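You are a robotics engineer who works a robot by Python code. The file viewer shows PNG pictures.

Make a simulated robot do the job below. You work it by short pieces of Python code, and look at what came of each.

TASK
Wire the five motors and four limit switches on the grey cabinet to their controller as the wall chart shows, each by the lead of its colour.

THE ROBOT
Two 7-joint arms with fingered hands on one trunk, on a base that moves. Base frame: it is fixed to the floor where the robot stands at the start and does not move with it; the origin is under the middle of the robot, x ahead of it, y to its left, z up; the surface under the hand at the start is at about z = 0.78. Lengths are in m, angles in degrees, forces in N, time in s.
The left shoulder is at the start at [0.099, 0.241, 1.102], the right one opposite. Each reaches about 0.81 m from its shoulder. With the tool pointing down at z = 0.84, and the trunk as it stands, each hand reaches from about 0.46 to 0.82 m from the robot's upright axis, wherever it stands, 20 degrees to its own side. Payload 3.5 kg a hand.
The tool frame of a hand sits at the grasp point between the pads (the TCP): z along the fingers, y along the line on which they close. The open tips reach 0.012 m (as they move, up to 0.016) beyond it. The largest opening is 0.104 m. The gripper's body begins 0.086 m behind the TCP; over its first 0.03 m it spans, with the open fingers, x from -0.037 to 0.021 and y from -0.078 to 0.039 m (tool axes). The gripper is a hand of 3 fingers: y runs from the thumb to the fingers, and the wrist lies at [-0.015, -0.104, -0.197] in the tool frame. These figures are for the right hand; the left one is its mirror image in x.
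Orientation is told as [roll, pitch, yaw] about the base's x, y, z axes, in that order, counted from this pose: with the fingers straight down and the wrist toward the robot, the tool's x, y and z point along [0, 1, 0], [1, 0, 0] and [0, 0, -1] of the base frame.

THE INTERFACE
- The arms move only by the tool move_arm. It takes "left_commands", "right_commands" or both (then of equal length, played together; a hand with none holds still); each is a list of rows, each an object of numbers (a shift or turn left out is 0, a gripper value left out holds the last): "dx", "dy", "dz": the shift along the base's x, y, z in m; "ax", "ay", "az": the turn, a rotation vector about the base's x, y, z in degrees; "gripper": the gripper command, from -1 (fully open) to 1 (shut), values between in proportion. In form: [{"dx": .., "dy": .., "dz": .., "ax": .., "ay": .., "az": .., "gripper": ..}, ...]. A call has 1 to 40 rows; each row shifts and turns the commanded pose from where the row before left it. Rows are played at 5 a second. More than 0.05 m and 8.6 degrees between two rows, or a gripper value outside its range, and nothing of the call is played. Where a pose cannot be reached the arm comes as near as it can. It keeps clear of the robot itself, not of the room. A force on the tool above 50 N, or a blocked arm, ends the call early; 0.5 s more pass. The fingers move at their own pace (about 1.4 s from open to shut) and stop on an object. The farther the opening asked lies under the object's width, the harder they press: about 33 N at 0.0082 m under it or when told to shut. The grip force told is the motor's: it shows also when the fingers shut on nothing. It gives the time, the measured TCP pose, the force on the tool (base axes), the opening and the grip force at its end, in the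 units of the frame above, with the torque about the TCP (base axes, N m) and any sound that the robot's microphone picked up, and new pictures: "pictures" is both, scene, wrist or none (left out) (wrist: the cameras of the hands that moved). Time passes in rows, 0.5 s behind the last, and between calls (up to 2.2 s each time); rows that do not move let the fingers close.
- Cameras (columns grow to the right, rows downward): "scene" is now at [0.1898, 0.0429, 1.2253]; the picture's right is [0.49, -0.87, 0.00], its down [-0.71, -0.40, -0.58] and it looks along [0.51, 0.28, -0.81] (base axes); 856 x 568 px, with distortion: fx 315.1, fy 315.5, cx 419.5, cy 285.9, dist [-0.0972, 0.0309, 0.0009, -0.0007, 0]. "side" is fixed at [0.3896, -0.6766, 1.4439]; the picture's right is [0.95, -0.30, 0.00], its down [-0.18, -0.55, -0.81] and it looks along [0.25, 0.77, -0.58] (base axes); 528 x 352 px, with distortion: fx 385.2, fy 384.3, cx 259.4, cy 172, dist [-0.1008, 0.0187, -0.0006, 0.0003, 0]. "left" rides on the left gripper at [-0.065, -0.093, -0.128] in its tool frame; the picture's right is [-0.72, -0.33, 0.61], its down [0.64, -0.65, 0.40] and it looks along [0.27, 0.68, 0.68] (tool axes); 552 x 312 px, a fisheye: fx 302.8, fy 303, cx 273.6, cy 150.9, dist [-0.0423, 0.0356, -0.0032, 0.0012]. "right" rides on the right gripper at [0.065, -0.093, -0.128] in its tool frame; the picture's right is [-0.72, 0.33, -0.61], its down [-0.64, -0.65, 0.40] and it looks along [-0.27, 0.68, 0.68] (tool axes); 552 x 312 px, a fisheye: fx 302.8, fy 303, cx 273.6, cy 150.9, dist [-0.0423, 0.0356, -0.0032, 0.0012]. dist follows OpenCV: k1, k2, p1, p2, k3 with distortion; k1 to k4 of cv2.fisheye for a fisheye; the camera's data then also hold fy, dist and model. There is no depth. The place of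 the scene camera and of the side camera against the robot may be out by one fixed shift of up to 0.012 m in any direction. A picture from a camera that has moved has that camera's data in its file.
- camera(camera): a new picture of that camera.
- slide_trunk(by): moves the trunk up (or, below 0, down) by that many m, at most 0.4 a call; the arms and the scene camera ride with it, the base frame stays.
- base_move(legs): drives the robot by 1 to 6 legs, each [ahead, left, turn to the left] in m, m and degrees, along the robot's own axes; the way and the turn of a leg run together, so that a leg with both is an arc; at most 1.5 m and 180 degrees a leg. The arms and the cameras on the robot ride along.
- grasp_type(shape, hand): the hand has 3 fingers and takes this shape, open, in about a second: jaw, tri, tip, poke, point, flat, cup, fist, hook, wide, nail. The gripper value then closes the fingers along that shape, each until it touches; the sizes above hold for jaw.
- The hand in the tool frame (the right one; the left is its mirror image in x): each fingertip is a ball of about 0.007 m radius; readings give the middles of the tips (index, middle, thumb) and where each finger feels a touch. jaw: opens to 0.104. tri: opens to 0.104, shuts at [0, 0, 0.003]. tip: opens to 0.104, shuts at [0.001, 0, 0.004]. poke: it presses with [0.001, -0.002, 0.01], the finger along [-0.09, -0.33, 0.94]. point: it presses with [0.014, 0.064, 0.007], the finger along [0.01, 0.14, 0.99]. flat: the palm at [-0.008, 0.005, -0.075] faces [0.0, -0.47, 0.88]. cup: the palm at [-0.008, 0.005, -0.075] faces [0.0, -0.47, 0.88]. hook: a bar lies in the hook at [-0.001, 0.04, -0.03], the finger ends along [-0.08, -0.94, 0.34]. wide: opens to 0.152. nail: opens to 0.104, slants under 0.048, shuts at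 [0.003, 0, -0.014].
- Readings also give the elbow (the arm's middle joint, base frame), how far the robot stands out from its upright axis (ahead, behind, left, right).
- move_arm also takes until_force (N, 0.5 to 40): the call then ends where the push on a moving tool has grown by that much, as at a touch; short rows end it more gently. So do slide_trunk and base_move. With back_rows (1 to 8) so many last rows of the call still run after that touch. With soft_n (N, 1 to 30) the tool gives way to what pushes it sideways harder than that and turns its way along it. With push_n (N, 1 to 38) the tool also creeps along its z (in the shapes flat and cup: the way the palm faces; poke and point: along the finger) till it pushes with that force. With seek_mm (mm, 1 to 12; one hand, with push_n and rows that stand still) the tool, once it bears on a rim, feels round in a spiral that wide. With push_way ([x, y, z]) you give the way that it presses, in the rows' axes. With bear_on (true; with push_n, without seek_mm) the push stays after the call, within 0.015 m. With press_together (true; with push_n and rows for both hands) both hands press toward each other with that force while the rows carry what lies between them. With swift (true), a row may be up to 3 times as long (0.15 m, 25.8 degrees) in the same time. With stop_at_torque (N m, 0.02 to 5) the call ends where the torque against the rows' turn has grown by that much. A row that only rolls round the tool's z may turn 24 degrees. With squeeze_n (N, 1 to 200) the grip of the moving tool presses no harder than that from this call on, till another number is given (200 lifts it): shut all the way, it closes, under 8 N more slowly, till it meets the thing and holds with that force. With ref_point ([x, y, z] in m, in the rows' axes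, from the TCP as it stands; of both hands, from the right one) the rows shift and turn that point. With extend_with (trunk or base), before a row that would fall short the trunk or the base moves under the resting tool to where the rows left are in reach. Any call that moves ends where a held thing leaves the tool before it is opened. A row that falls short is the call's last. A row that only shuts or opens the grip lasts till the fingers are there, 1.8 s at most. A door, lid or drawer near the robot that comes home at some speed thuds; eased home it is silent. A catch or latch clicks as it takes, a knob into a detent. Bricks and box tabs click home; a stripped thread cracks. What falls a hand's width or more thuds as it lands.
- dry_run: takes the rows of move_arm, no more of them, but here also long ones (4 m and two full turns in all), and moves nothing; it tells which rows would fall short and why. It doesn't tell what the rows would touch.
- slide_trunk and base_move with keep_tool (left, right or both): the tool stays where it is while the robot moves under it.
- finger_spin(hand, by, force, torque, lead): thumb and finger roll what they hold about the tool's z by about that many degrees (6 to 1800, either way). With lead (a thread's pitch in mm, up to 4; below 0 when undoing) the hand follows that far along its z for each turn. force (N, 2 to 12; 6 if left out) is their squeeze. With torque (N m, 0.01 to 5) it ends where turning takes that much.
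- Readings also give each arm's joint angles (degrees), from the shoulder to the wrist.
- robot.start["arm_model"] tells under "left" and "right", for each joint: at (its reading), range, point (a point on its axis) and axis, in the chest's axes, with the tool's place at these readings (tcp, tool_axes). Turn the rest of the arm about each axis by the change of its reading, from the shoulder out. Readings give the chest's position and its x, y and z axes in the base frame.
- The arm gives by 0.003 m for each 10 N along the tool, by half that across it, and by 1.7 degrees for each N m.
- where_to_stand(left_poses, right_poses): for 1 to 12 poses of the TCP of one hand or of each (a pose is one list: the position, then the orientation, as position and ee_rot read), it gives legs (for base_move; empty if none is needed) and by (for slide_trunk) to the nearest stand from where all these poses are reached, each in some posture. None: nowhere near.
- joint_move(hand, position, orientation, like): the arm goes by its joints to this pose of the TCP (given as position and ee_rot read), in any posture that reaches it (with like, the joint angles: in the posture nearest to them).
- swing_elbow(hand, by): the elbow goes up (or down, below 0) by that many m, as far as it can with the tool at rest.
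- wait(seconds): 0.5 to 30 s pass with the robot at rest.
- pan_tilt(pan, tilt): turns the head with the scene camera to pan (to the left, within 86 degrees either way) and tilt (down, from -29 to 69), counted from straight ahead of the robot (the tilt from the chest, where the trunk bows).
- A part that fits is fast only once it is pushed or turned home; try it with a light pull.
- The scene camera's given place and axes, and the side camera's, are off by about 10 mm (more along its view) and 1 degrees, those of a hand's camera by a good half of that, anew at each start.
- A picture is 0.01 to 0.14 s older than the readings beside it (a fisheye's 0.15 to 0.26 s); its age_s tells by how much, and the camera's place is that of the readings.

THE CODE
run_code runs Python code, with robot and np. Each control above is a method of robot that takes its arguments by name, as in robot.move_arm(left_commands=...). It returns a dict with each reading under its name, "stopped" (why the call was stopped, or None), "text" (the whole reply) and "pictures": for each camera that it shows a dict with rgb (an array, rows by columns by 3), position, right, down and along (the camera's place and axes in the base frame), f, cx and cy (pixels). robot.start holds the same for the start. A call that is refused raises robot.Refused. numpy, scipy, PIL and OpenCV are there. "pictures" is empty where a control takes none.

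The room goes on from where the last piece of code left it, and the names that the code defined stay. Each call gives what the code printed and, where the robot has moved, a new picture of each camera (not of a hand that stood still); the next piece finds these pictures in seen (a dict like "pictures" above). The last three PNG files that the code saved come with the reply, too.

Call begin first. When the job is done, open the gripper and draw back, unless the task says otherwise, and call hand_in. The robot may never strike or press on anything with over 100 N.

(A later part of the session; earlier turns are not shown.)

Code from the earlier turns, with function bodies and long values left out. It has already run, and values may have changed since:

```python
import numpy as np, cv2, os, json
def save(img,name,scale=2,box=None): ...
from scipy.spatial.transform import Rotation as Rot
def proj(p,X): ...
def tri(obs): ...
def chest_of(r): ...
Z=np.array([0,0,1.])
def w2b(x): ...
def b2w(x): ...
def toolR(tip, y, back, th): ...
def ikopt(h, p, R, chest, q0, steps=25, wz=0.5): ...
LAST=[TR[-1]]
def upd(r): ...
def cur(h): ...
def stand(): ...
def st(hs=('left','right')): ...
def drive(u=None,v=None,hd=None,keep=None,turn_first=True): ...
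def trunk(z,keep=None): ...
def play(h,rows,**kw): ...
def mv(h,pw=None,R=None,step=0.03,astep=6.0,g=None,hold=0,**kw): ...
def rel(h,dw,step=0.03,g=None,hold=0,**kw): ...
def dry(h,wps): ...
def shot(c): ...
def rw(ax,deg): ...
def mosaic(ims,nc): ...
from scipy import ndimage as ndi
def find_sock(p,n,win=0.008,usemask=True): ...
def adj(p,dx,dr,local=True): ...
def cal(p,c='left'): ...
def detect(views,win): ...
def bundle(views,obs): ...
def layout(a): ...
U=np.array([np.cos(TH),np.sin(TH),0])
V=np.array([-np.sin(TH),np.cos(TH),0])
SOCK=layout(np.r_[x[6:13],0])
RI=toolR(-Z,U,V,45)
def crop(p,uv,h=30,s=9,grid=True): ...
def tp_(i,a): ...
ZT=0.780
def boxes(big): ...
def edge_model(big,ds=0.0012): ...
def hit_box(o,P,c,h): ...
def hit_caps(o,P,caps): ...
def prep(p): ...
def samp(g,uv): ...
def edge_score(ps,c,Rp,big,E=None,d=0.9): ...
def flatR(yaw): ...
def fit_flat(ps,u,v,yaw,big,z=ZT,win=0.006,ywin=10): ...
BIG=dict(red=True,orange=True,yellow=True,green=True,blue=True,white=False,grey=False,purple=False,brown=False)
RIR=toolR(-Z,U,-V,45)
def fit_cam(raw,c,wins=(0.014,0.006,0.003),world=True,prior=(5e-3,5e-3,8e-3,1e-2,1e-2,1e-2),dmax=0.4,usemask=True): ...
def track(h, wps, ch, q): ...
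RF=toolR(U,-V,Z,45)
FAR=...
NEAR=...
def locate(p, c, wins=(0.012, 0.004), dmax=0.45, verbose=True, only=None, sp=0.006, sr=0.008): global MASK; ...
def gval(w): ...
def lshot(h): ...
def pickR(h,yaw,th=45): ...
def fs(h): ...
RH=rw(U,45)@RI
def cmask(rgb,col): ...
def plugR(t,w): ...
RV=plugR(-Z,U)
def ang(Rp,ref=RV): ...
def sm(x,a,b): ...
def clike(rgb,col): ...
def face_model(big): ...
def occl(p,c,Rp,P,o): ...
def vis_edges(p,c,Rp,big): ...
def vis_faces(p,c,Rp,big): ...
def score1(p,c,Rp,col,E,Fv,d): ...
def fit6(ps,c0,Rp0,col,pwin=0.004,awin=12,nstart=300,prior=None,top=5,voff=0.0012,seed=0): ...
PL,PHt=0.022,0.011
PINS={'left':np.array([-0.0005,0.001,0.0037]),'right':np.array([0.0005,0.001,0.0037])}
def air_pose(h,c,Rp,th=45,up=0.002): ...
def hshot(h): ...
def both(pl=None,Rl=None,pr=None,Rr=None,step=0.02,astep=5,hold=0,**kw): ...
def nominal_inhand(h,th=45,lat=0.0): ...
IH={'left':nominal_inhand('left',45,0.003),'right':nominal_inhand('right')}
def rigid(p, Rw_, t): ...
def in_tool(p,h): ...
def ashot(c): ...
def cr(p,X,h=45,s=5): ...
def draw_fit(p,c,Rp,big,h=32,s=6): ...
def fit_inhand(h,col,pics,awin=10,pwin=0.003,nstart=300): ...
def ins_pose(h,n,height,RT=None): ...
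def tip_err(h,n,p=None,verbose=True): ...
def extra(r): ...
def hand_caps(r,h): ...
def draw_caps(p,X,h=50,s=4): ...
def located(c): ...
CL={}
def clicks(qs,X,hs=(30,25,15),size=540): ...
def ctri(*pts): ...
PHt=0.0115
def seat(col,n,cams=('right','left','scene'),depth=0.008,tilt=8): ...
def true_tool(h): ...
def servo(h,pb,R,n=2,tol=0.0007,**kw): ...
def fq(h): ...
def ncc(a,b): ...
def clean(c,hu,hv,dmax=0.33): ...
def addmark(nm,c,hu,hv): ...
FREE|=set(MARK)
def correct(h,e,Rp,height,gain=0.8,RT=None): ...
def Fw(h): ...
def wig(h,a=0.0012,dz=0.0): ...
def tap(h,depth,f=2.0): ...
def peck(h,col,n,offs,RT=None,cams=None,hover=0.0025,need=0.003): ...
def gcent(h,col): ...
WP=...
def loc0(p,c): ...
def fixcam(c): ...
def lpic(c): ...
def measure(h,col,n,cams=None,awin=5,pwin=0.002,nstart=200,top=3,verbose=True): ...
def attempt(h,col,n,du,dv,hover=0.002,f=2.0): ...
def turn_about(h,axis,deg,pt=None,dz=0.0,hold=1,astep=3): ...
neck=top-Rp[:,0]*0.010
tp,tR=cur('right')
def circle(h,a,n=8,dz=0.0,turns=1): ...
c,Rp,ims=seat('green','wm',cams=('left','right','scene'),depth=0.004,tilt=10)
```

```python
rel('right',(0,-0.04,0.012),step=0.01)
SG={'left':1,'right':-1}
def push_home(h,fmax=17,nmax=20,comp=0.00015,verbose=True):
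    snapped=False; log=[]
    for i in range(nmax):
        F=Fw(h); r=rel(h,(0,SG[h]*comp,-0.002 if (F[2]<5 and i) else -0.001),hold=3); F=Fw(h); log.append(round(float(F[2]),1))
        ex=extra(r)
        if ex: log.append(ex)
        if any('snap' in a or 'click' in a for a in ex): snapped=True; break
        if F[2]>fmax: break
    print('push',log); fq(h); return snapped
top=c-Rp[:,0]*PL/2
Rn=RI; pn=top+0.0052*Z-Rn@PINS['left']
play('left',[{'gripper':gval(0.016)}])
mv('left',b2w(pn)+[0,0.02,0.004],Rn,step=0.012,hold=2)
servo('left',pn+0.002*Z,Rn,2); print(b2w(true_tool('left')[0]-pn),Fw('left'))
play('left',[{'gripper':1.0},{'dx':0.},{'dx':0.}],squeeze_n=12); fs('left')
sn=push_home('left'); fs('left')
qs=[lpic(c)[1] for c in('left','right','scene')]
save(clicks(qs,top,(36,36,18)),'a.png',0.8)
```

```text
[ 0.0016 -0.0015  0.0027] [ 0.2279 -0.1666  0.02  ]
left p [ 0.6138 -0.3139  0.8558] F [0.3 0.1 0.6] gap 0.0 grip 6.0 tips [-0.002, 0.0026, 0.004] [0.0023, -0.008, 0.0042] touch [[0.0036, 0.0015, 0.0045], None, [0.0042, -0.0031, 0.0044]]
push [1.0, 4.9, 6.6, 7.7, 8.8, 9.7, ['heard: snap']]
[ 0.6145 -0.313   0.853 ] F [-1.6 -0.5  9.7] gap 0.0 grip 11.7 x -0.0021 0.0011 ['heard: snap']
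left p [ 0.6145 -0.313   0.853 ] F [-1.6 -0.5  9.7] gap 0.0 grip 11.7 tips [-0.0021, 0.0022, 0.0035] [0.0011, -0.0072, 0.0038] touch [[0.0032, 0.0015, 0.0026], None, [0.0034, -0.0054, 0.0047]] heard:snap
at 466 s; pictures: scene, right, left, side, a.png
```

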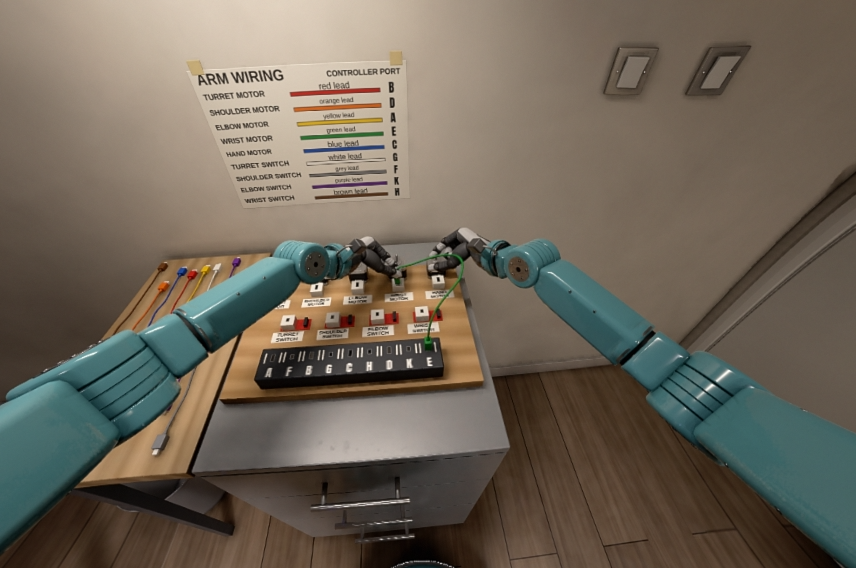

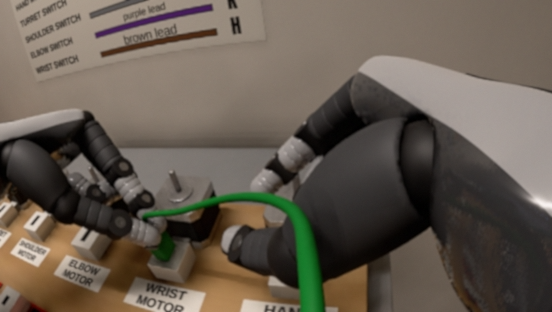

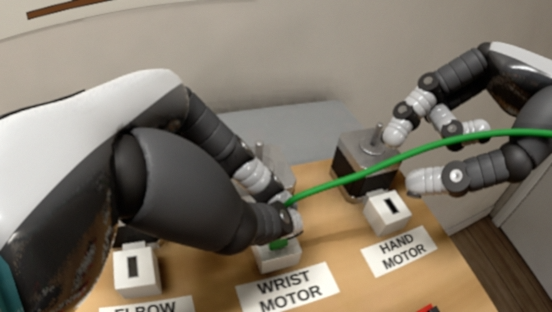

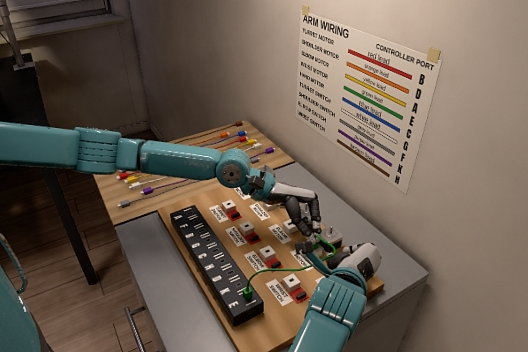

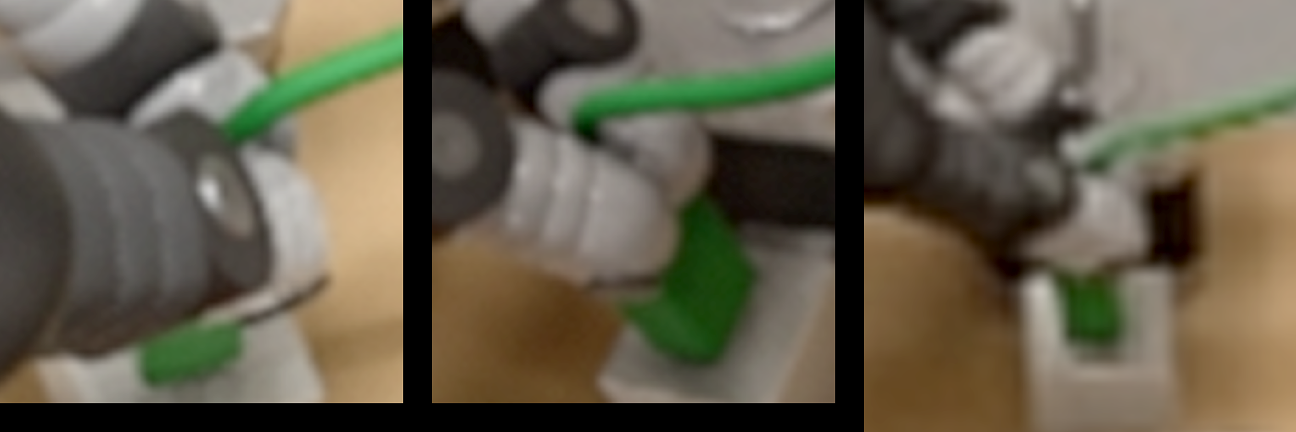

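```python
rel('left',(0,0,-0.0015),hold=3); fq('left')
rel('left',(0,0,0.008),step=0.003,hold=1); fq('left')
play('left',[{'gripper':gval(0.02)},{'dx':0.}])
rel('left',(0,0.04,0.012),step=0.01,hold=3)
c,Rp,ims=seat('green','wm'); FREE.discard('wm')
save(np.hstack(ims),'a.png',1.0)
both((0.55,-0.15,0.98),RI,(0.58,-0.52,0.93),RIR)
both((0.40,-0.05,1.05),RI,(0.38,-0.58,1.03),RIR); st()
```

```text
[ 0.6142 -0.313   0.8528] F [-0.7 -1.7 10.1] gap 0.0 grip 11.6 x -0.0021 0.0011 
[ 0.6137 -0.312   0.8531] F [-1.3 -2.9 -0.2] gap 0.0 grip 7.5 x -0.0032 0.0016 
green wm top mm [-1.4  2.7 22.4] ang [-6.3 -4.7 -2.8] score [0.298, 0.297, 0.297]
left w [ 0.4012 -0.0509  1.0484] rot [-45.0, 0.1, 13.2] F [ 0.2 -0.   0.2] gap 0.0205 grip 0.0 q [64, 86, -52, 122, 101, -39, 46] elb [0.05 0.24 1.16]
right w [ 0.3808 -0.5807  1.0277] rot [45.0, 0.1, 12.9] F [-0.5  0.5  0.1] gap 0.0215 grip 0.1 q [32, 97, -29, 124, 113, -28, 33] elb [ 0.02 -0.85  1.2 ]
stand [-0.0653 -0.3035  0.2724  1.1698] t 475.7
at 476 s; pictures: scene, right, left, side, a.png
```

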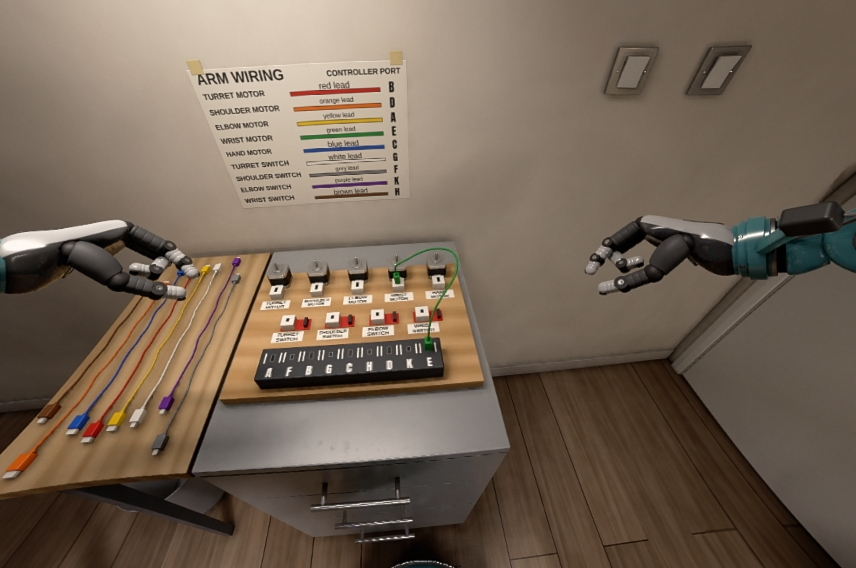

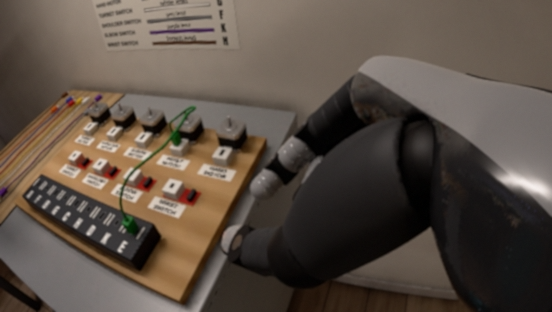

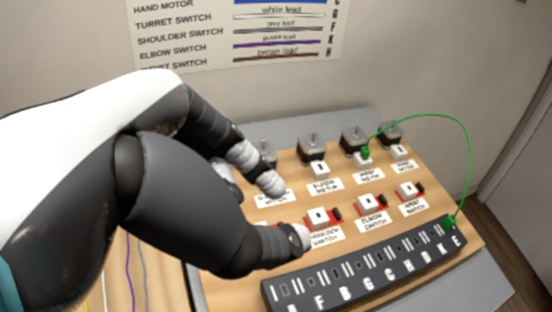

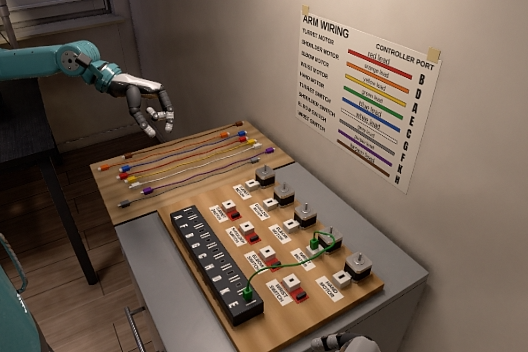

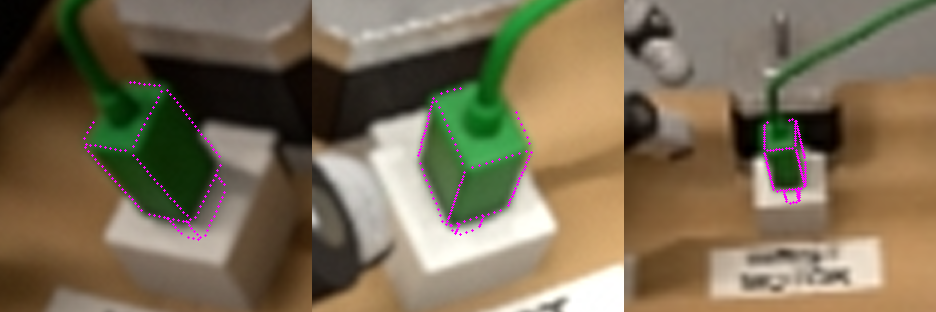

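```python
def neck_push(h,col,n,c,Rp,fmax=14,th=45):
    top=c-Rp[:,0]*PL/2; Rn=toolR(-Z,U,SG[h]*V,th); neck=top-Rp[:,0]*0.006
    pn=neck+0.0075*Z-Rn@PINS[h]-0.0005*SG[h]*V
    play(h,[{'gripper':gval(0.016)}],squeeze_n=8)
    mv(h,b2w(pn)+[0,SG[h]*0.02,0.006],Rn,step=0.012,hold=2)
    servo(h,pn,Rn,2)
    play(h,[{'gripper':1.0},{'dx':0.},{'dx':0.}],squeeze_n=8)
    d,s_=tap(h,0.008,2.5); rel(h,(0,0,-0.001),hold=3); fs(h)
    off=b2w(neck)-SOCK[n]; rel(h,(-off[0],-off[1],0),step=0.001,hold=3); fq(h)
    sn=push_home(h,fmax=fmax,comp=0.00005)
    return sn
def unload(h):
    for i in range(8):
        F=Fw(h)[2]
        if F<1: break
        rel(h,(0,0,min(0.003,max(0.001,F/2500))),hold=2)
def release(h,w=0.022,dv=0.035,dz=0.015):
    unload(h); play(h,[{'gripper':gval(w)},{'dx':0.}])
    r=rel(h,(0,SG[h]*dv,dz),step=0.006,until_force=4); rel(h,(0,0,0),hold=1)
both((0.56,-0.22,0.93),RI,(0.56,-0.50,0.93),RIR); mv('right',(0.595,-0.46,0.89),WP[2][1]); 
sn=neck_push('left','green','wm',c,Rp)
release('left')
c,Rp,ims=seat('green','wm')
save(np.hstack(ims),'a.png',1.0)
```

```text
left p [ 0.6146 -0.3089  0.858 ] F [-0.6  0.2  3.4] gap 0.0001 grip 8.0 tips [-0.0013, 0.0045, 0.0052] [-0.0004, -0.0062, 0.004] touch None
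[ 0.6178 -0.3102  0.8577] F [-2.   1.2  2.9] gap 0.0001 grip 8.5 x -0.0034 -0.0014 
push [3.5, 5.4, 6.6, 8.1, 7.6, 10.0, 10.8, 11.7, 13.6, 15.2]
[ 0.6171 -0.3119  0.8554] F [-3.   2.5 15.2] gap 0.0001 grip 5.1 x -0.0024 -0.0003 
green wm top mm [-0.4  0.6 23. ] ang [-2.7 -2.3 -4.5] score [0.281, 0.281, 0.281]
at 508 s; pictures: scene, right, left, side, a.png
```

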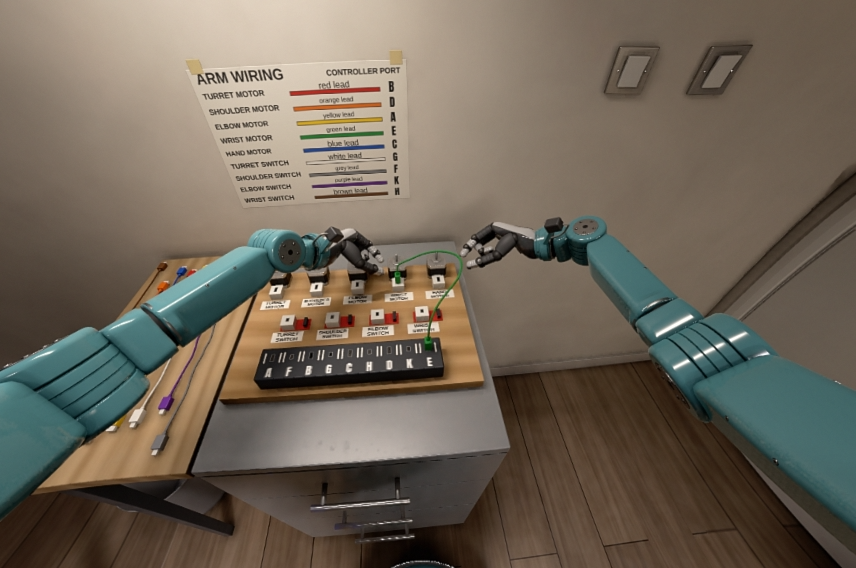

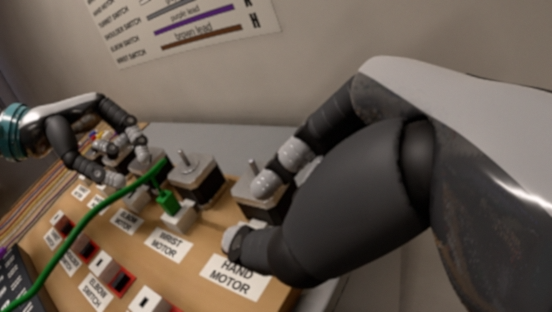

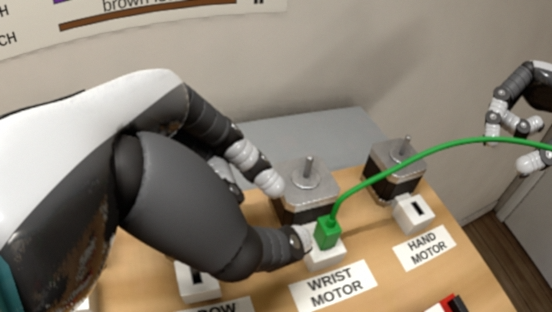

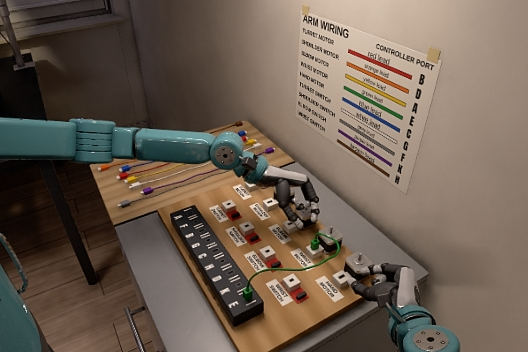

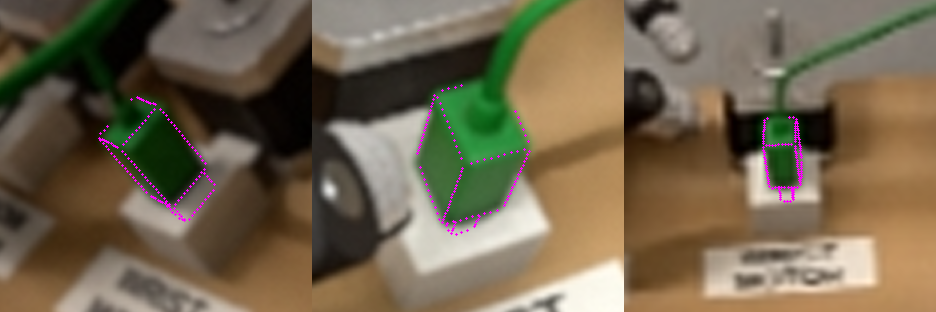

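```python
DONE={'green':('wm','E')}
def rp(x,y,z):   # robot-relative point -> work frame
    s=stand(); a=np.radians(s[2]); return np.array([s[0]+x*np.cos(a)-y*np.sin(a),s[1]+x*np.sin(a)+y*np.cos(a),z])
def rR(R): return rw(Z,stand()[2])@R
def go_far(col):
    u,v=FAR[col]; s=stand()
    both(rp(0.44,0.24,1.07),rR(RI),rp(0.38,-0.30,1.12),rR(RIR),step=0.03)
    trunk(1.24)
    sv=v-0.175
    drive(-0.09,sv,-20,turn_first=False); drive(-0.035 if u>0.755 else -0.05,sv)
    ch=chest_of(LAST[0]); p=w2b((0.60,v,1.12)); q,e,pts=ikopt('left',p,RF,ch,np.radians([70,72,-55,83,105,-40,-89]))
    mv('left',b2w(p),RF,step=0.03); 
    trunk(1.11); st()
def look_far(col,gap=0.024):
    u,v=FAR[col]
    d=dry('left',[((u-0.01,v+0.01,0.87),toolR(U,-V,Z,30)),((u,v,0.835),RF),((u-0.005,v,0.79),RF)])['text']
    if not d.startswith('every'): print(d); return None
    play('left',[{'gripper':gval(gap)}],squeeze_n=10)
    mv('left',(u-0.01,v+0.01,0.87),toolR(U,-V,Z,30),hold=2); a=lshot('left')
    mv('left',(u,v,0.835),RF,hold=2); b=lshot('left')
    f1=fit_flat([a],u,v,0,BIG[col]); f2=fit_flat([b],f1[1],f1[2],f1[3],BIG[col],win=0.003,ywin=5); print(np.array(f1),np.array(f2))
    save(mosaic([draw_fit(p,w2b([f[1],f[2],ZT+PHt/2]),flatR(np.radians(f[3])),BIG[col]) for p,f in((a,f1),(b,f2))],2),'a.png',0.8)
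    st(['left']); return (np.array(f1)+np.array(f2))/2
both((0.55,-0.15,0.98),RI,(0.58,-0.52,0.93),RIR); both((0.42,-0.08,1.06),RI,(0.40,-0.58,1.06),RIR)
go_far('purple'); f=look_far('purple')
```

```text
left w [0.6008 0.1115 0.9922] rot [45.2, -0.3, -76.7] F [ 0.3 -0.1 -0.2] gap 0.0242 grip 0.0 q [35, 91, -16, 119, 90, -39, -55] elb [0.27 0.41 1.11]
right w [ 0.2222 -0.4695  1.0619] rot [45.0, 0.0, -7.0] F [ 0.  -0.3 -0.5] gap 0.0215 grip 0.1 q [74, 116, -51, 133, 136, -41, 24] elb [-0.2  -0.55  1.18]
stand [ -0.0356  -0.0619 -20.1276   1.1109] t 526.3
[ 0.3722  0.7703  0.1096 -2.0594] [ 0.4018  0.7707  0.1091 -3.7441]
left w [0.7721 0.1108 0.8343] rot [45.2, -0.2, -76.8] F [-0.3 -0.2  0.2] gap 0.0246 grip 0.0 q [56, 46, -25, 63, 83, -51, -100] elb [0.37 0.27 0.97]
stand [ -0.0355  -0.062  -20.1276   1.1108] t 529.9
at 530 s; pictures: scene, right, left, side, a.png
```

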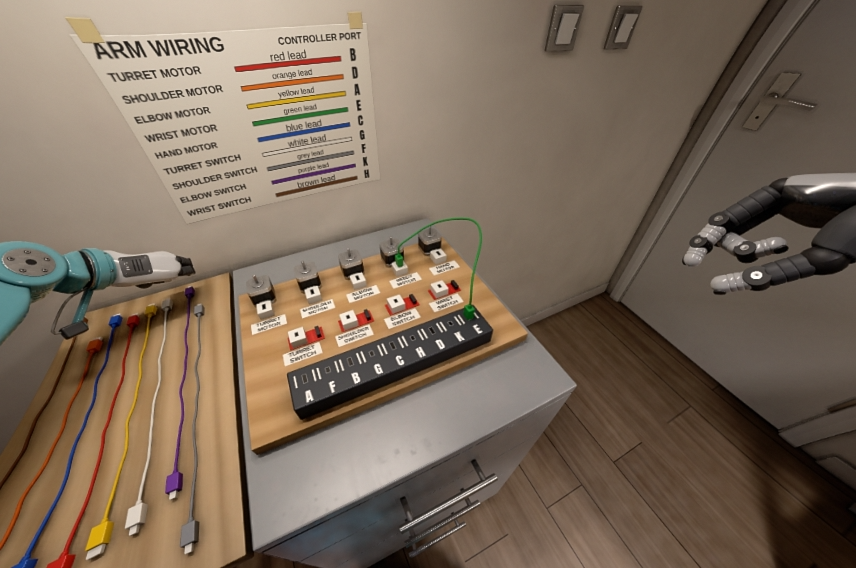

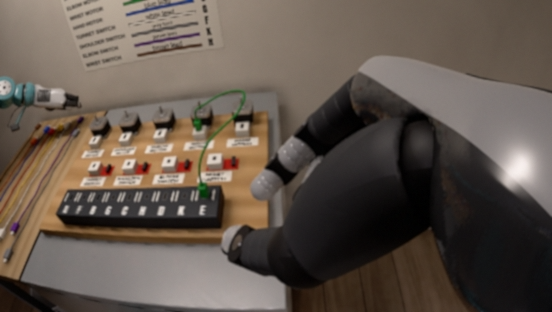

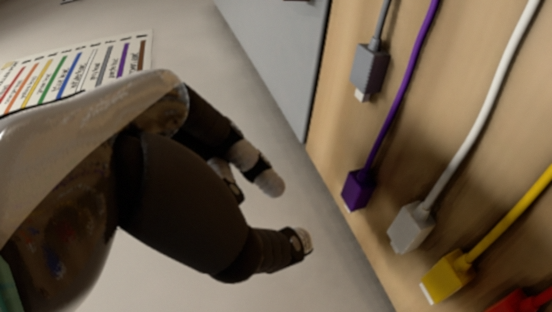

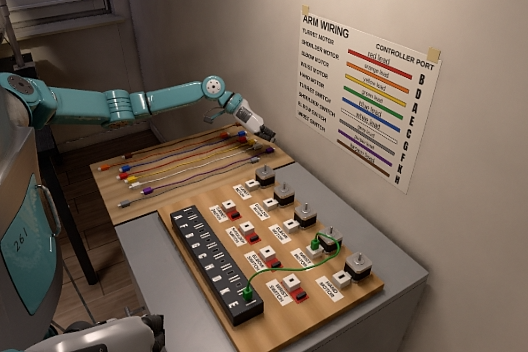

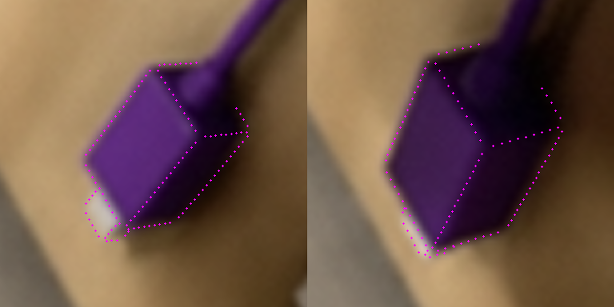

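```python
def pick_far(col,f,up=0.004,dv=0.0):
    Rg,t=pickR('left',f[3]); tw=b2w(w2b([f[1],f[2]+dv,0])-up*t-Rg@np.array([-0.0005,0,0.0037]))
    mv('left',(tw[0],tw[1],0.806),Rg,step=0.012,hold=2)
    e=b2w(cur('left')[0])[:2]-tw[:2]; rel('left',(-0.7*e[0],-0.7*e[1],0),hold=1)
    d,s_=tap('left',0.02,2.0); fs('left'); z=cur('left')[0][2]
    if not s_ or z>0.7955: print('!! landed high or not at all'); return False
    e=b2w(cur('left')[0])[:2]-tw[:2]
    if np.abs(e).max()>0.002: rel('left',(-0.6*e[0],-0.6*e[1],0))
    play('left',[{'gripper':1.0},{'dx':0.},{'dx':0.}],squeeze_n=10)
    rel('left',(0,0,0.016),step=0.008,hold=2); fs('left')
    g=LAST[0]['left_finger_gap']
    IH['left']=nominal_inhand('left',45,0.0037); IH['left']=(IH['left'][0]+IH['left'][1][:,0]*(up-0.002),IH['left'][1])
    return 0.008<g<0.016
def lift_lead(col):
    un,vn=NEAR[col]; v=FAR[col][1]
    for el in(14,32): a=np.radians(el); mv('left',(un+0.365*np.cos(a),v,0.79+0.365*np.sin(a)),None,step=0.02)
    trunk(1.20); p=b2w(cur('left')[0]); mv('left',(un+0.22,v,1.10),None,step=0.02); trunk(1.29)
    mv('left',(min(un+0.15,0.50),v-0.02,1.29),None,step=0.015,hold=2); fs('left')
ok=pick_far('purple',f); a=lshot('left'); save(a['rgb'][150:270,220:340],'a.png',3)
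if ok: lift_lead('purple'); upd(robot.pan_tilt(pan=20,tilt=45)); st()
```

```text
left p [0.7635 0.1088 0.7903] F [-0.9  0.5  2.1] gap 0.0226 grip 0.1 tips [0.0008, 0.019, 0.0034] [-0.0002, -0.0205, 0.0032] touch [[-0.0029, 0.0205, 0.0126], None, None]
left p [0.7643 0.109  0.8064] F [-0.5 -0.   0. ] gap 0.013 grip 4.5 tips [-0.001, 0.011, 0.004] [-0.0005, -0.0151, 0.0022] touch [[-0.0006, 0.0062, 0.0035], None, [0.0003, -0.0085, 0.0032]]
left p [0.4986 0.0914 1.2922] F [-0.1  0.2 -0.1] gap 0.0131 grip 4.9 tips [-0.001, 0.011, 0.004] [-0.0005, -0.0151, 0.0022] touch [[-0.0008, 0.0061, 0.0034], None, [0.0005, -0.009, 0.0029]]
left w [0.4988 0.0914 1.2921] rot [44.9, 0.2, -79.7] F [0.3 0.1 0.5] gap 0.0131 grip 4.7 q [58, 69, -11, 123, 88, -81, -43] elb [0.29 0.38 1.24]
right w [ 0.2209 -0.4698  1.2395] rot [45.1, 0.3, -6.8] F [ 0.8 -1.6  0.5] gap 0.0215 grip 0.0 q [59, 104, -43, 125, 126, -44, 32] elb [-0.21 -0.57  1.34]
stand [ -0.0355  -0.062  -20.1276   1.2891] t 550.2
at 550 s; pictures: scene, right, left, side, a.png
```

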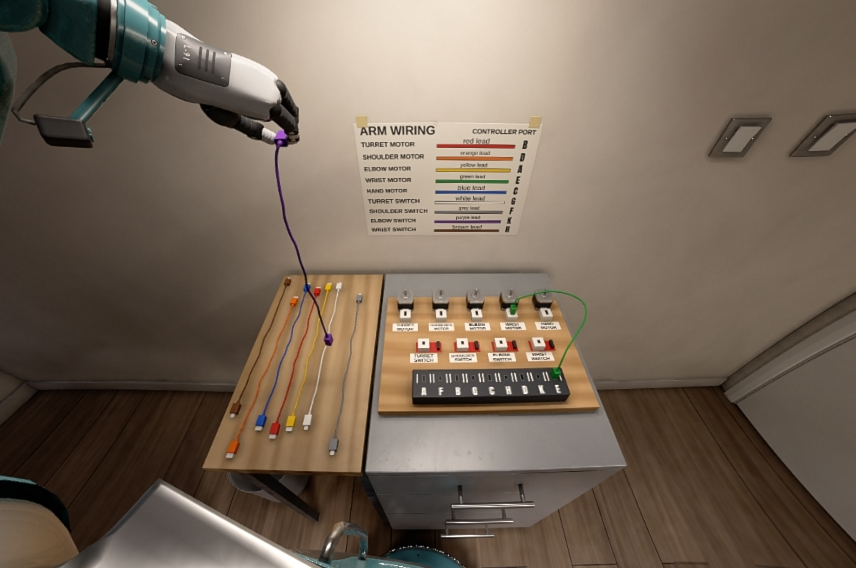

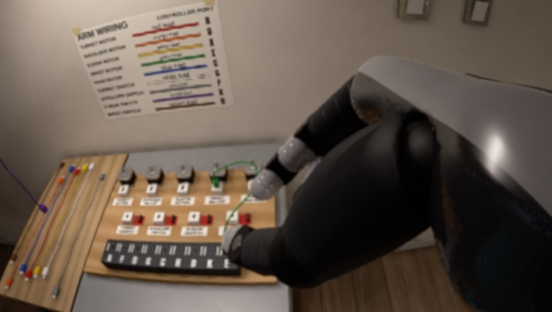

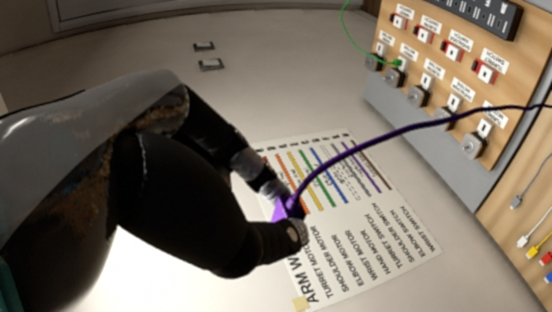

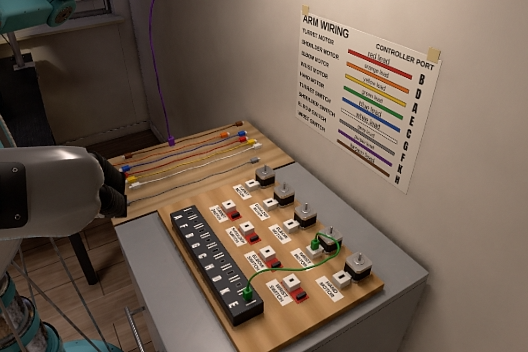

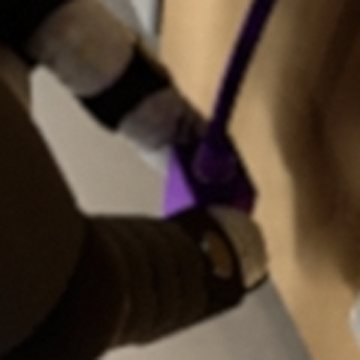

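```python
def blob(p,col,X,rad,size=0.006):
    uv=proj(p,X)[0]; d=np.linalg.norm(X-p['position']); L=clike(p['rgb'],col); k=max(1.0,size/d*p['f']/2)
    s=ndi.gaussian_filter(L,k); gy,gx=np.mgrid[:L.shape[0],:L.shape[1]]; rr=rad/d*p['f']
    s=s*np.exp(-0.25*(((gx-uv[0])**2+(gy-uv[1])**2)/rr**2)**2); i,j=np.unravel_index(s.argmax(),s.shape)
    w=L*(((gx-j)**2+(gy-i)**2)<(3.2*k)**2); return np.array(ndi.center_of_mass(w))[::-1],s.max()
def present(sv=-0.27):
    drive(-0.18,sv,0,turn_first=False)
    mv('right',(0.33,sv-0.15,0.98),RIR,g=gval(0.030))
    mv('left',(0.33,sv+0.10,1.28),RH,step=0.012,astep=4); upd(robot.pan_tilt(pan=3,tilt=45)); upd(robot.wait(seconds=10)); st()
def find_hang(col):
    X0=cur('left')[0]+w2b([0.003,-0.057,-0.34]); ps=[cal(shot(c),c) for c in('right','scene')]
    bl=[blob(p,col,X0,0.04) for p in ps]; X,res=tri([(p,b[0]) for p,b in zip(ps,bl)]); print('hang',b2w(X),b2w(X-X0),res,[round(float(b[1]),2) for b in bl]); return X,np.abs(res).max()<4
def fit_hang(col,X):
    xw=b2w(X); ps=[]
    for off,R in(((0.0,-0.055,0.005),RIR),((0.015,-0.055,0.0),rw(Z,30)@rw(U,20)@RIR)):
        mv('right',xw+off,R,hold=3); ps.append(hshot('right'))
    c,Rp,cs,res=fit6(ps,X,RV,col,pwin=0.005,awin=22,nstart=1200,top=5); print(b2w(c),ang(Rp),[r_[0] for r_ in res],res[0][1][6:])
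    return c,Rp,[draw_fit(p,c_,Rp,BIG[col],39,4) for p,c_ in zip(ps,cs)]
present(); X,ok=find_hang('purple')
if ok: c,Rp,ims=fit_hang('purple',X); save(np.hstack(ims),'a.png',1)
```

```text
left w [ 0.3304 -0.1689  1.281 ] rot [-0.1, -0.2, 13.1] F [-0.5 -0.3  0.6] gap 0.0107 grip 4.7 q [102, 26, -64, 98, 65, -105, 62] elb [0.14 0.07 1.34]
right w [ 0.3293 -0.42    0.9806] rot [45.0, -0.1, 13.1] F [ 0.   0.5 -0.4] gap 0.0305 grip 0.0 q [43, 53, -57, 103, 60, -30, 58] elb [ 0.   -0.73  1.14]
stand [-0.1812 -0.2718  0.0724  1.2914] t 573.9
hang [ 0.3263 -0.2294  0.9283] [-0.0072 -0.0035 -0.0127] [array([-0. ,  0.3]), array([-0. , -0.1])] [0.98, 0.99]
[ 0.328  -0.2257  0.9225] [ 3.8 -2.  49.9] [0.297, 0.297, 0.191, 0.19, 0.184] [-1.2 -1.1]
at 578 s; pictures: scene, right, left, side, a.png
```

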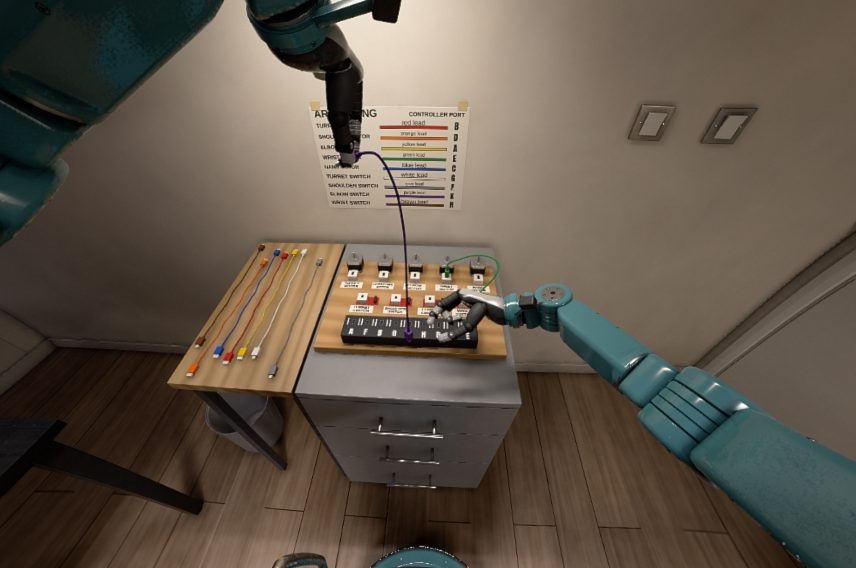

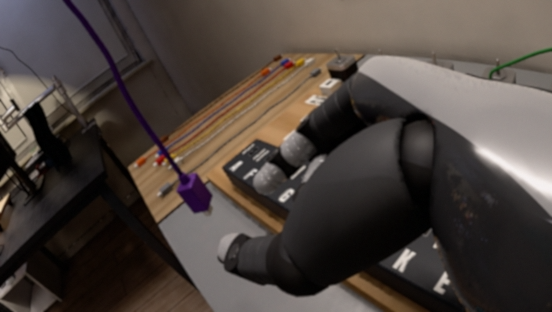

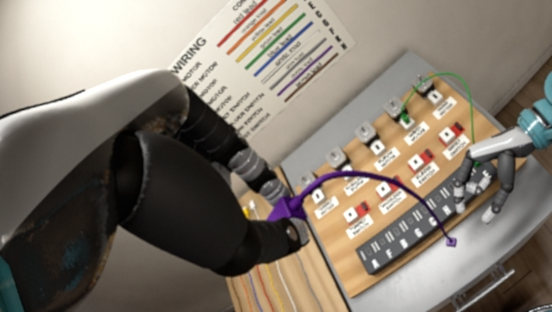

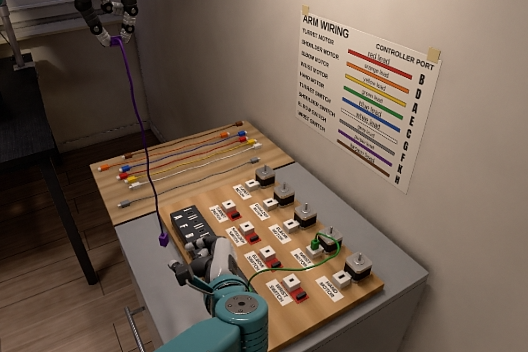

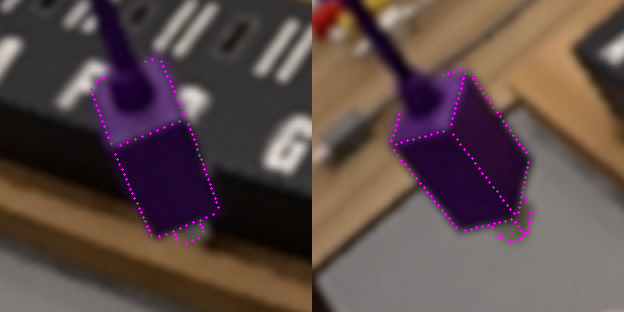

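```python
def air_grasp(h,col,c,Rp,up=0.003,th=45,sq=12):
    big=BIG[col]; pg,Rg=air_pose(h,c,Rp,th,up); side=Rg@np.array([0,0,-1.]); side=side-Rp[:,0]*(side@Rp[:,0]); side/=np.linalg.norm(side)
    d=dry(h,[(b2w(pg+0.05*side),Rg),(b2w(pg),Rg)])['text']
    if not d.startswith('every'): print(d); return False,[]
    mv(h,b2w(pg+0.05*side),Rg,g=gval(0.030),step=0.02)
    mv(h,b2w(pg+0.022*side),Rg,hold=3,step=0.01); p1=hshot(h)
    pr=lambda c0:(lambda cc,RR:np.sum(((cc-c0)/0.0015)**2)+(np.degrees(Rot.from_matrix(RR@Rp.T).magnitude())/4)**2)
    o=fit6([p1],c,Rp,col,pwin=0.003,awin=4,nstart=200,top=3,prior=pr(c)); print('near',(b2w(o[0]-c)*1e3).round(1),ang(o[1]),o[3][0][0])
    ims=[draw_fit(p1,o[0],o[1],big,39,4)]
    pg,Rg=air_pose(h,o[0],Rp,th,up); mv(h,b2w(pg),Rg,step=0.008,hold=3); p2=hshot(h)
    o2=fit6([p2],o[0],Rp,col,pwin=0.002,awin=4,nstart=200,top=3,prior=pr(o[0])); ims.append(draw_fit(p2,o2[0],o2[1],big,39,4))
    tp,tR=cur(h); err=(o2[0]-up*Rp[:,0])-(tp+tR@PINS[h]); print('err mm',(b2w(err)*1e3).round(1),o2[3][0][0])
    if np.linalg.norm(err)>0.006: return False,ims
    if np.linalg.norm(err)>0.0012: rel(h,b2w(err)*0.8,hold=2)
    play(h,[{'gripper':1.0},{'dx':0.},{'dx':0.}],squeeze_n=6); play(h,[{'gripper':1.0},{'dx':0.}],squeeze_n=sq); fs(h)
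    Rn=air_pose(h,np.zeros(3),RV,th,up); IH[h]=(-Rn[1].T@Rn[0],Rn[1].T@RV)
    p3=hshot(h); tp,tR=cur(h); ims.append(draw_fit(p3,tp+tR@IH[h][0],tR@IH[h][1],big,39,4))
    return 0.007<LAST[0][h+'_finger_gap']<0.016,ims
ok,ims=air_grasp('right','purple',c,Rp); print(ok); st()
if ims: save(np.hstack(ims),'a.png',1)
```

```text
right hand would fall short: row 1 (row 1: the arm is stretched; short by 0.018 m and 13.0 degrees; another posture of the arm reaches the last pose; with extend_with the robot looks for a place from which the rows are in reach)
right fingertips at the last pose, as now bent (base frame): [[0.381, -0.128, 0.927], [0.407, -0.173, 0.953], [0.361, -0.169, 0.925]]
False
left w [ 0.3304 -0.169   1.281 ] rot [-0.1, -0.2, 13.1] F [-0.8  0.5  0.7] gap 0.0107 grip 4.6 q [102, 26, -64, 98, 65, -105, 62] elb [0.14 0.07 1.34]
right w [ 0.342  -0.2842  0.9291] rot [65.1, -0.1, 43.4] F [-0.8 -1.1 -0.6] gap 0.0305 grip 0.0 q [50, 15, -51, 43, 122, -57, -23] elb [ 0.09 -0.57  1.1 ]
stand [-0.1812 -0.2718  0.0724  1.2914] t 577.5
at 578 s; pictures: scene, side
```

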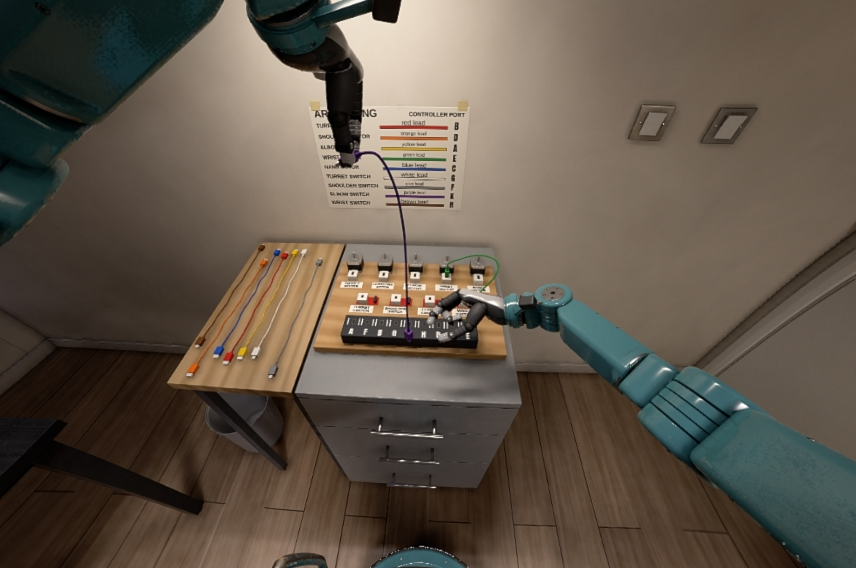

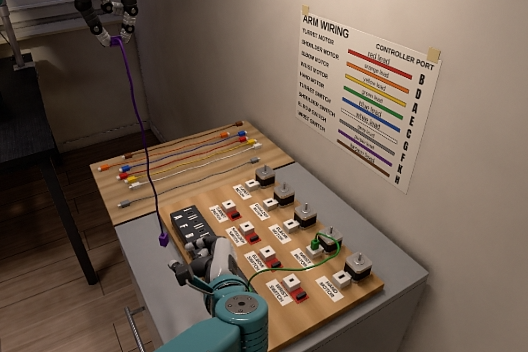

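```python
def yaw_hang(hh,deg,X):
    tp,tR=cur(hh); D=rw(Z,deg); pw=b2w(X+D@(tp-X)); d=dry(hh,[(pw,D@tR)])['text']
    if not d.startswith('every'): print(d); return False
    mv(hh,pw,D@tR,step=0.006,astep=3); upd(robot.wait(seconds=7)); return True
def fit_hang(h,col,X,yaws=(-60,-30,0,30,60,90)):
    xw=b2w(X); ps=[]; sg=SG[h]; Rh=toolR(-Z,U,sg*V,45)
    for off,R in(((0.012,sg*0.055,0.0),rw(Z,-sg*25)@rw(U,-sg*18)@Rh),((0.0,sg*0.055,0.005),Rh)):
        mv(h,xw+off,R,hold=3); ps.append(hshot(h))
    out=[]
    for y in yaws:
        o=fit6(ps,X,rw(Z,y)@RV,col,pwin=0.005,awin=14,nstart=350,top=2); out.append((o[3][0][0],o))
    out.sort(key=lambda a:-a[0]); c,Rp,cs,res=out[0][1]
    if Rp[:,1]@U<0: Rp=Rp*np.array([1,-1,-1])
    print(b2w(c),ang(Rp),[(o[0],float(ang(o[1][1])[2])) for o in out[:4]],res[0][1][6:])
    return c,Rp,[draw_fit(p,c_,Rp,BIG[col],39,4) for p,c_ in zip(ps,cs)]
mv('right',(0.33,-0.36,0.97),RIR)
if yaw_hang('left',-45,c):
    X,ok=find_hang('purple'); c,Rp,ims=fit_hang('right','purple',X,yaws=(-20,10,40))
    if abs(ang(Rp)[2])<25:
        ok,ims2=air_grasp('right','purple',c,Rp); print(ok); ims+=ims2
    save(np.hstack(ims),'a.png',1)
st()
```

```text
hang [ 0.3285 -0.2297  0.9328] [-0.0454  0.0145 -0.0062] [array([ 0. , -0.4]), array([0. , 0.2])] [0.59, 0.7]
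[ 0.3264 -0.2289  0.9248] [ 3.5 -3.2 49.2] [(0.284, 49.2), (0.282, 49.2), (0.152, -35.5)] [ 1.7 -1. ]
left w [ 0.3708 -0.1871  1.2791] rot [-0.3, -0.2, -31.7] F [ 0.5 -0.  -0.7] gap 0.0113 grip 4.5 q [97, 23, -56, 78, 80, -88, 7] elb [0.15 0.07 1.32]
right w [ 0.329  -0.2864  0.94  ] rot [44.9, -0.2, 13.1] F [-0.3  0.6  0.4] gap 0.0305 grip 0.0 q [46, 33, -67, 97, 30, -35, 83] elb [ 0.05 -0.65  1.09]
stand [-0.1812 -0.2718  0.0724  1.2888] t 594.1
at 594 s; pictures: scene, right, left, side, a.png
```

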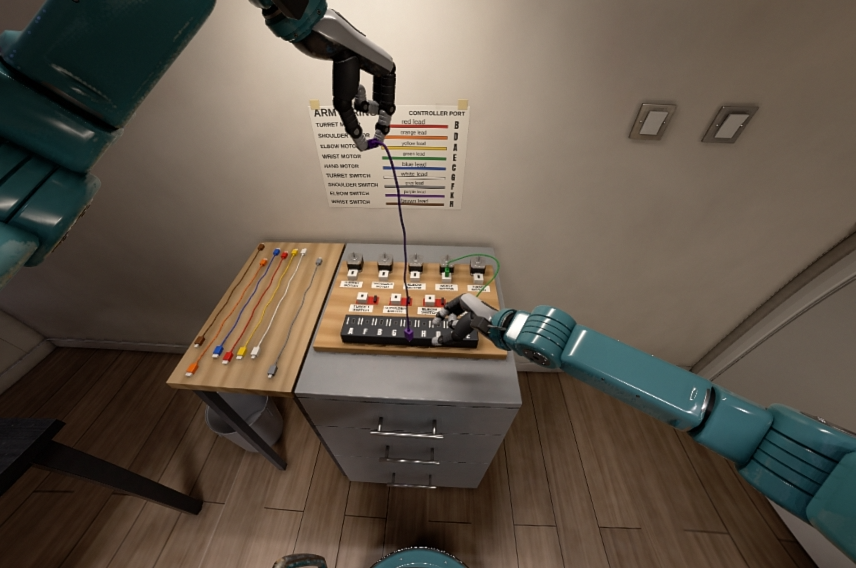

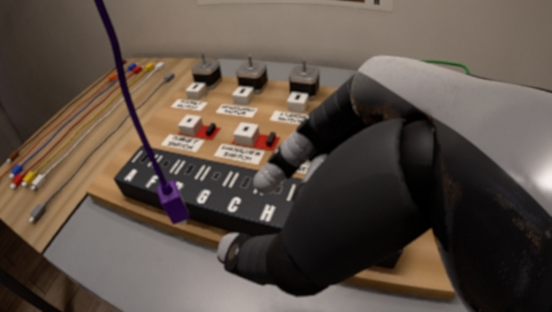

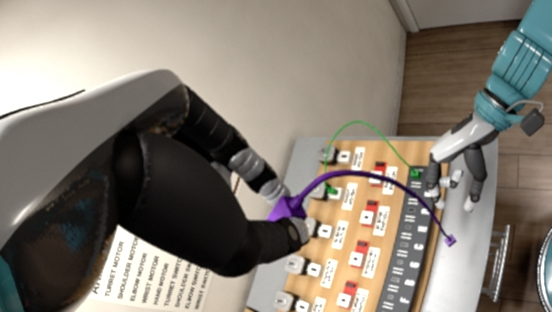

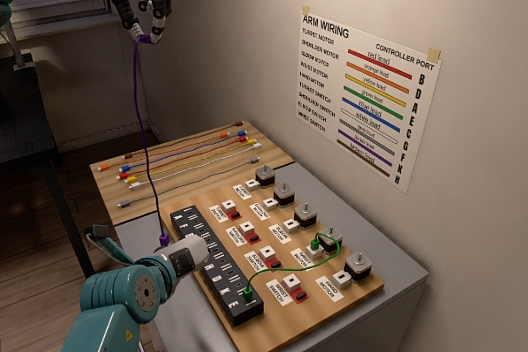

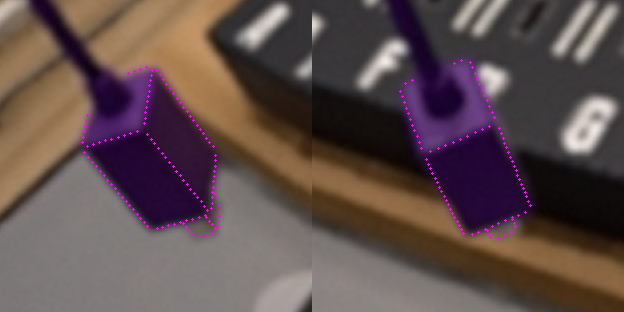

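```python
def find_hang(col,X0):
    ps=[cal(shot(c),c) for c in(CL.get('hh','right'),'scene')]
    bl=[blob(p,col,X0,0.04) for p in ps]; X,res=tri([(p,b[0]) for p,b in zip(ps,bl)]); print('hang',b2w(X),b2w(X-X0),res,[round(float(b[1]),2) for b in bl]); return X,np.abs(res).max()<4
mv('right',(0.28,-0.40,0.98),RIR)
dd=np.array([-0.07,-0.04,0.02]); rel('left',dd,step=0.005); upd(robot.wait(seconds=8))
X,ok=find_hang('purple',c+w2b(dd)); c,Rp,ims=fit_hang('right','purple',X,yaws=(30,50,70))
ok,ims2=air_grasp('right','purple',c,Rp); print(ok); ims+=ims2
save(np.hstack(ims),'a.png',1); st()
```

```text
hang [ 0.2572 -0.2656  0.9473] [0.0008 0.0033 0.0025] [array([-0. ,  0.3]), array([-0. , -0.1])] [0.99, 0.99]
[ 0.259  -0.261   0.9419] [ 2.9 -3.  50.4] [(0.339, 50.4), (0.338, 50.5), (0.338, 50.4)] [1.3 1.4]
near [-2.6 -0.7 -0.4] [ 3.5 -1.3 45.8] 0.281
err mm [ 2.7 -1.2  1.9] 0.3
right p [ 0.2598 -0.2642  0.946 ] F [ 0.1  0.2 -0.2] gap 0.0108 grip 11.6 tips [0.0012, 0.0111, 0.0036] [-0.0004, -0.014, 0.0019] touch [[0.0011, 0.0059, 0.004], None, [0.0003, -0.009, 0.0031]]
True
left w [ 0.2992 -0.2264  1.3007] rot [-0.3, -0.1, -31.7] F [0.  1.  0.1] gap 0.0116 grip 4.3 q [100, 24, -56, 93, 82, -92, 23] elb [0.15 0.07 1.33]
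right w [ 0.2598 -0.2642  0.946 ] rot [45.8, -4.0, 63.7] F [ 1.  -0.   0.1] gap 0.0108 grip 11.6 q [58, 28, -75, 75, 118, -47, -18] elb [ 0.1  -0.63  1.13]
stand [-0.1812 -0.2718  0.0724  1.2882] t 619.6
at 620 s; pictures: scene, right, left, side, a.png
```

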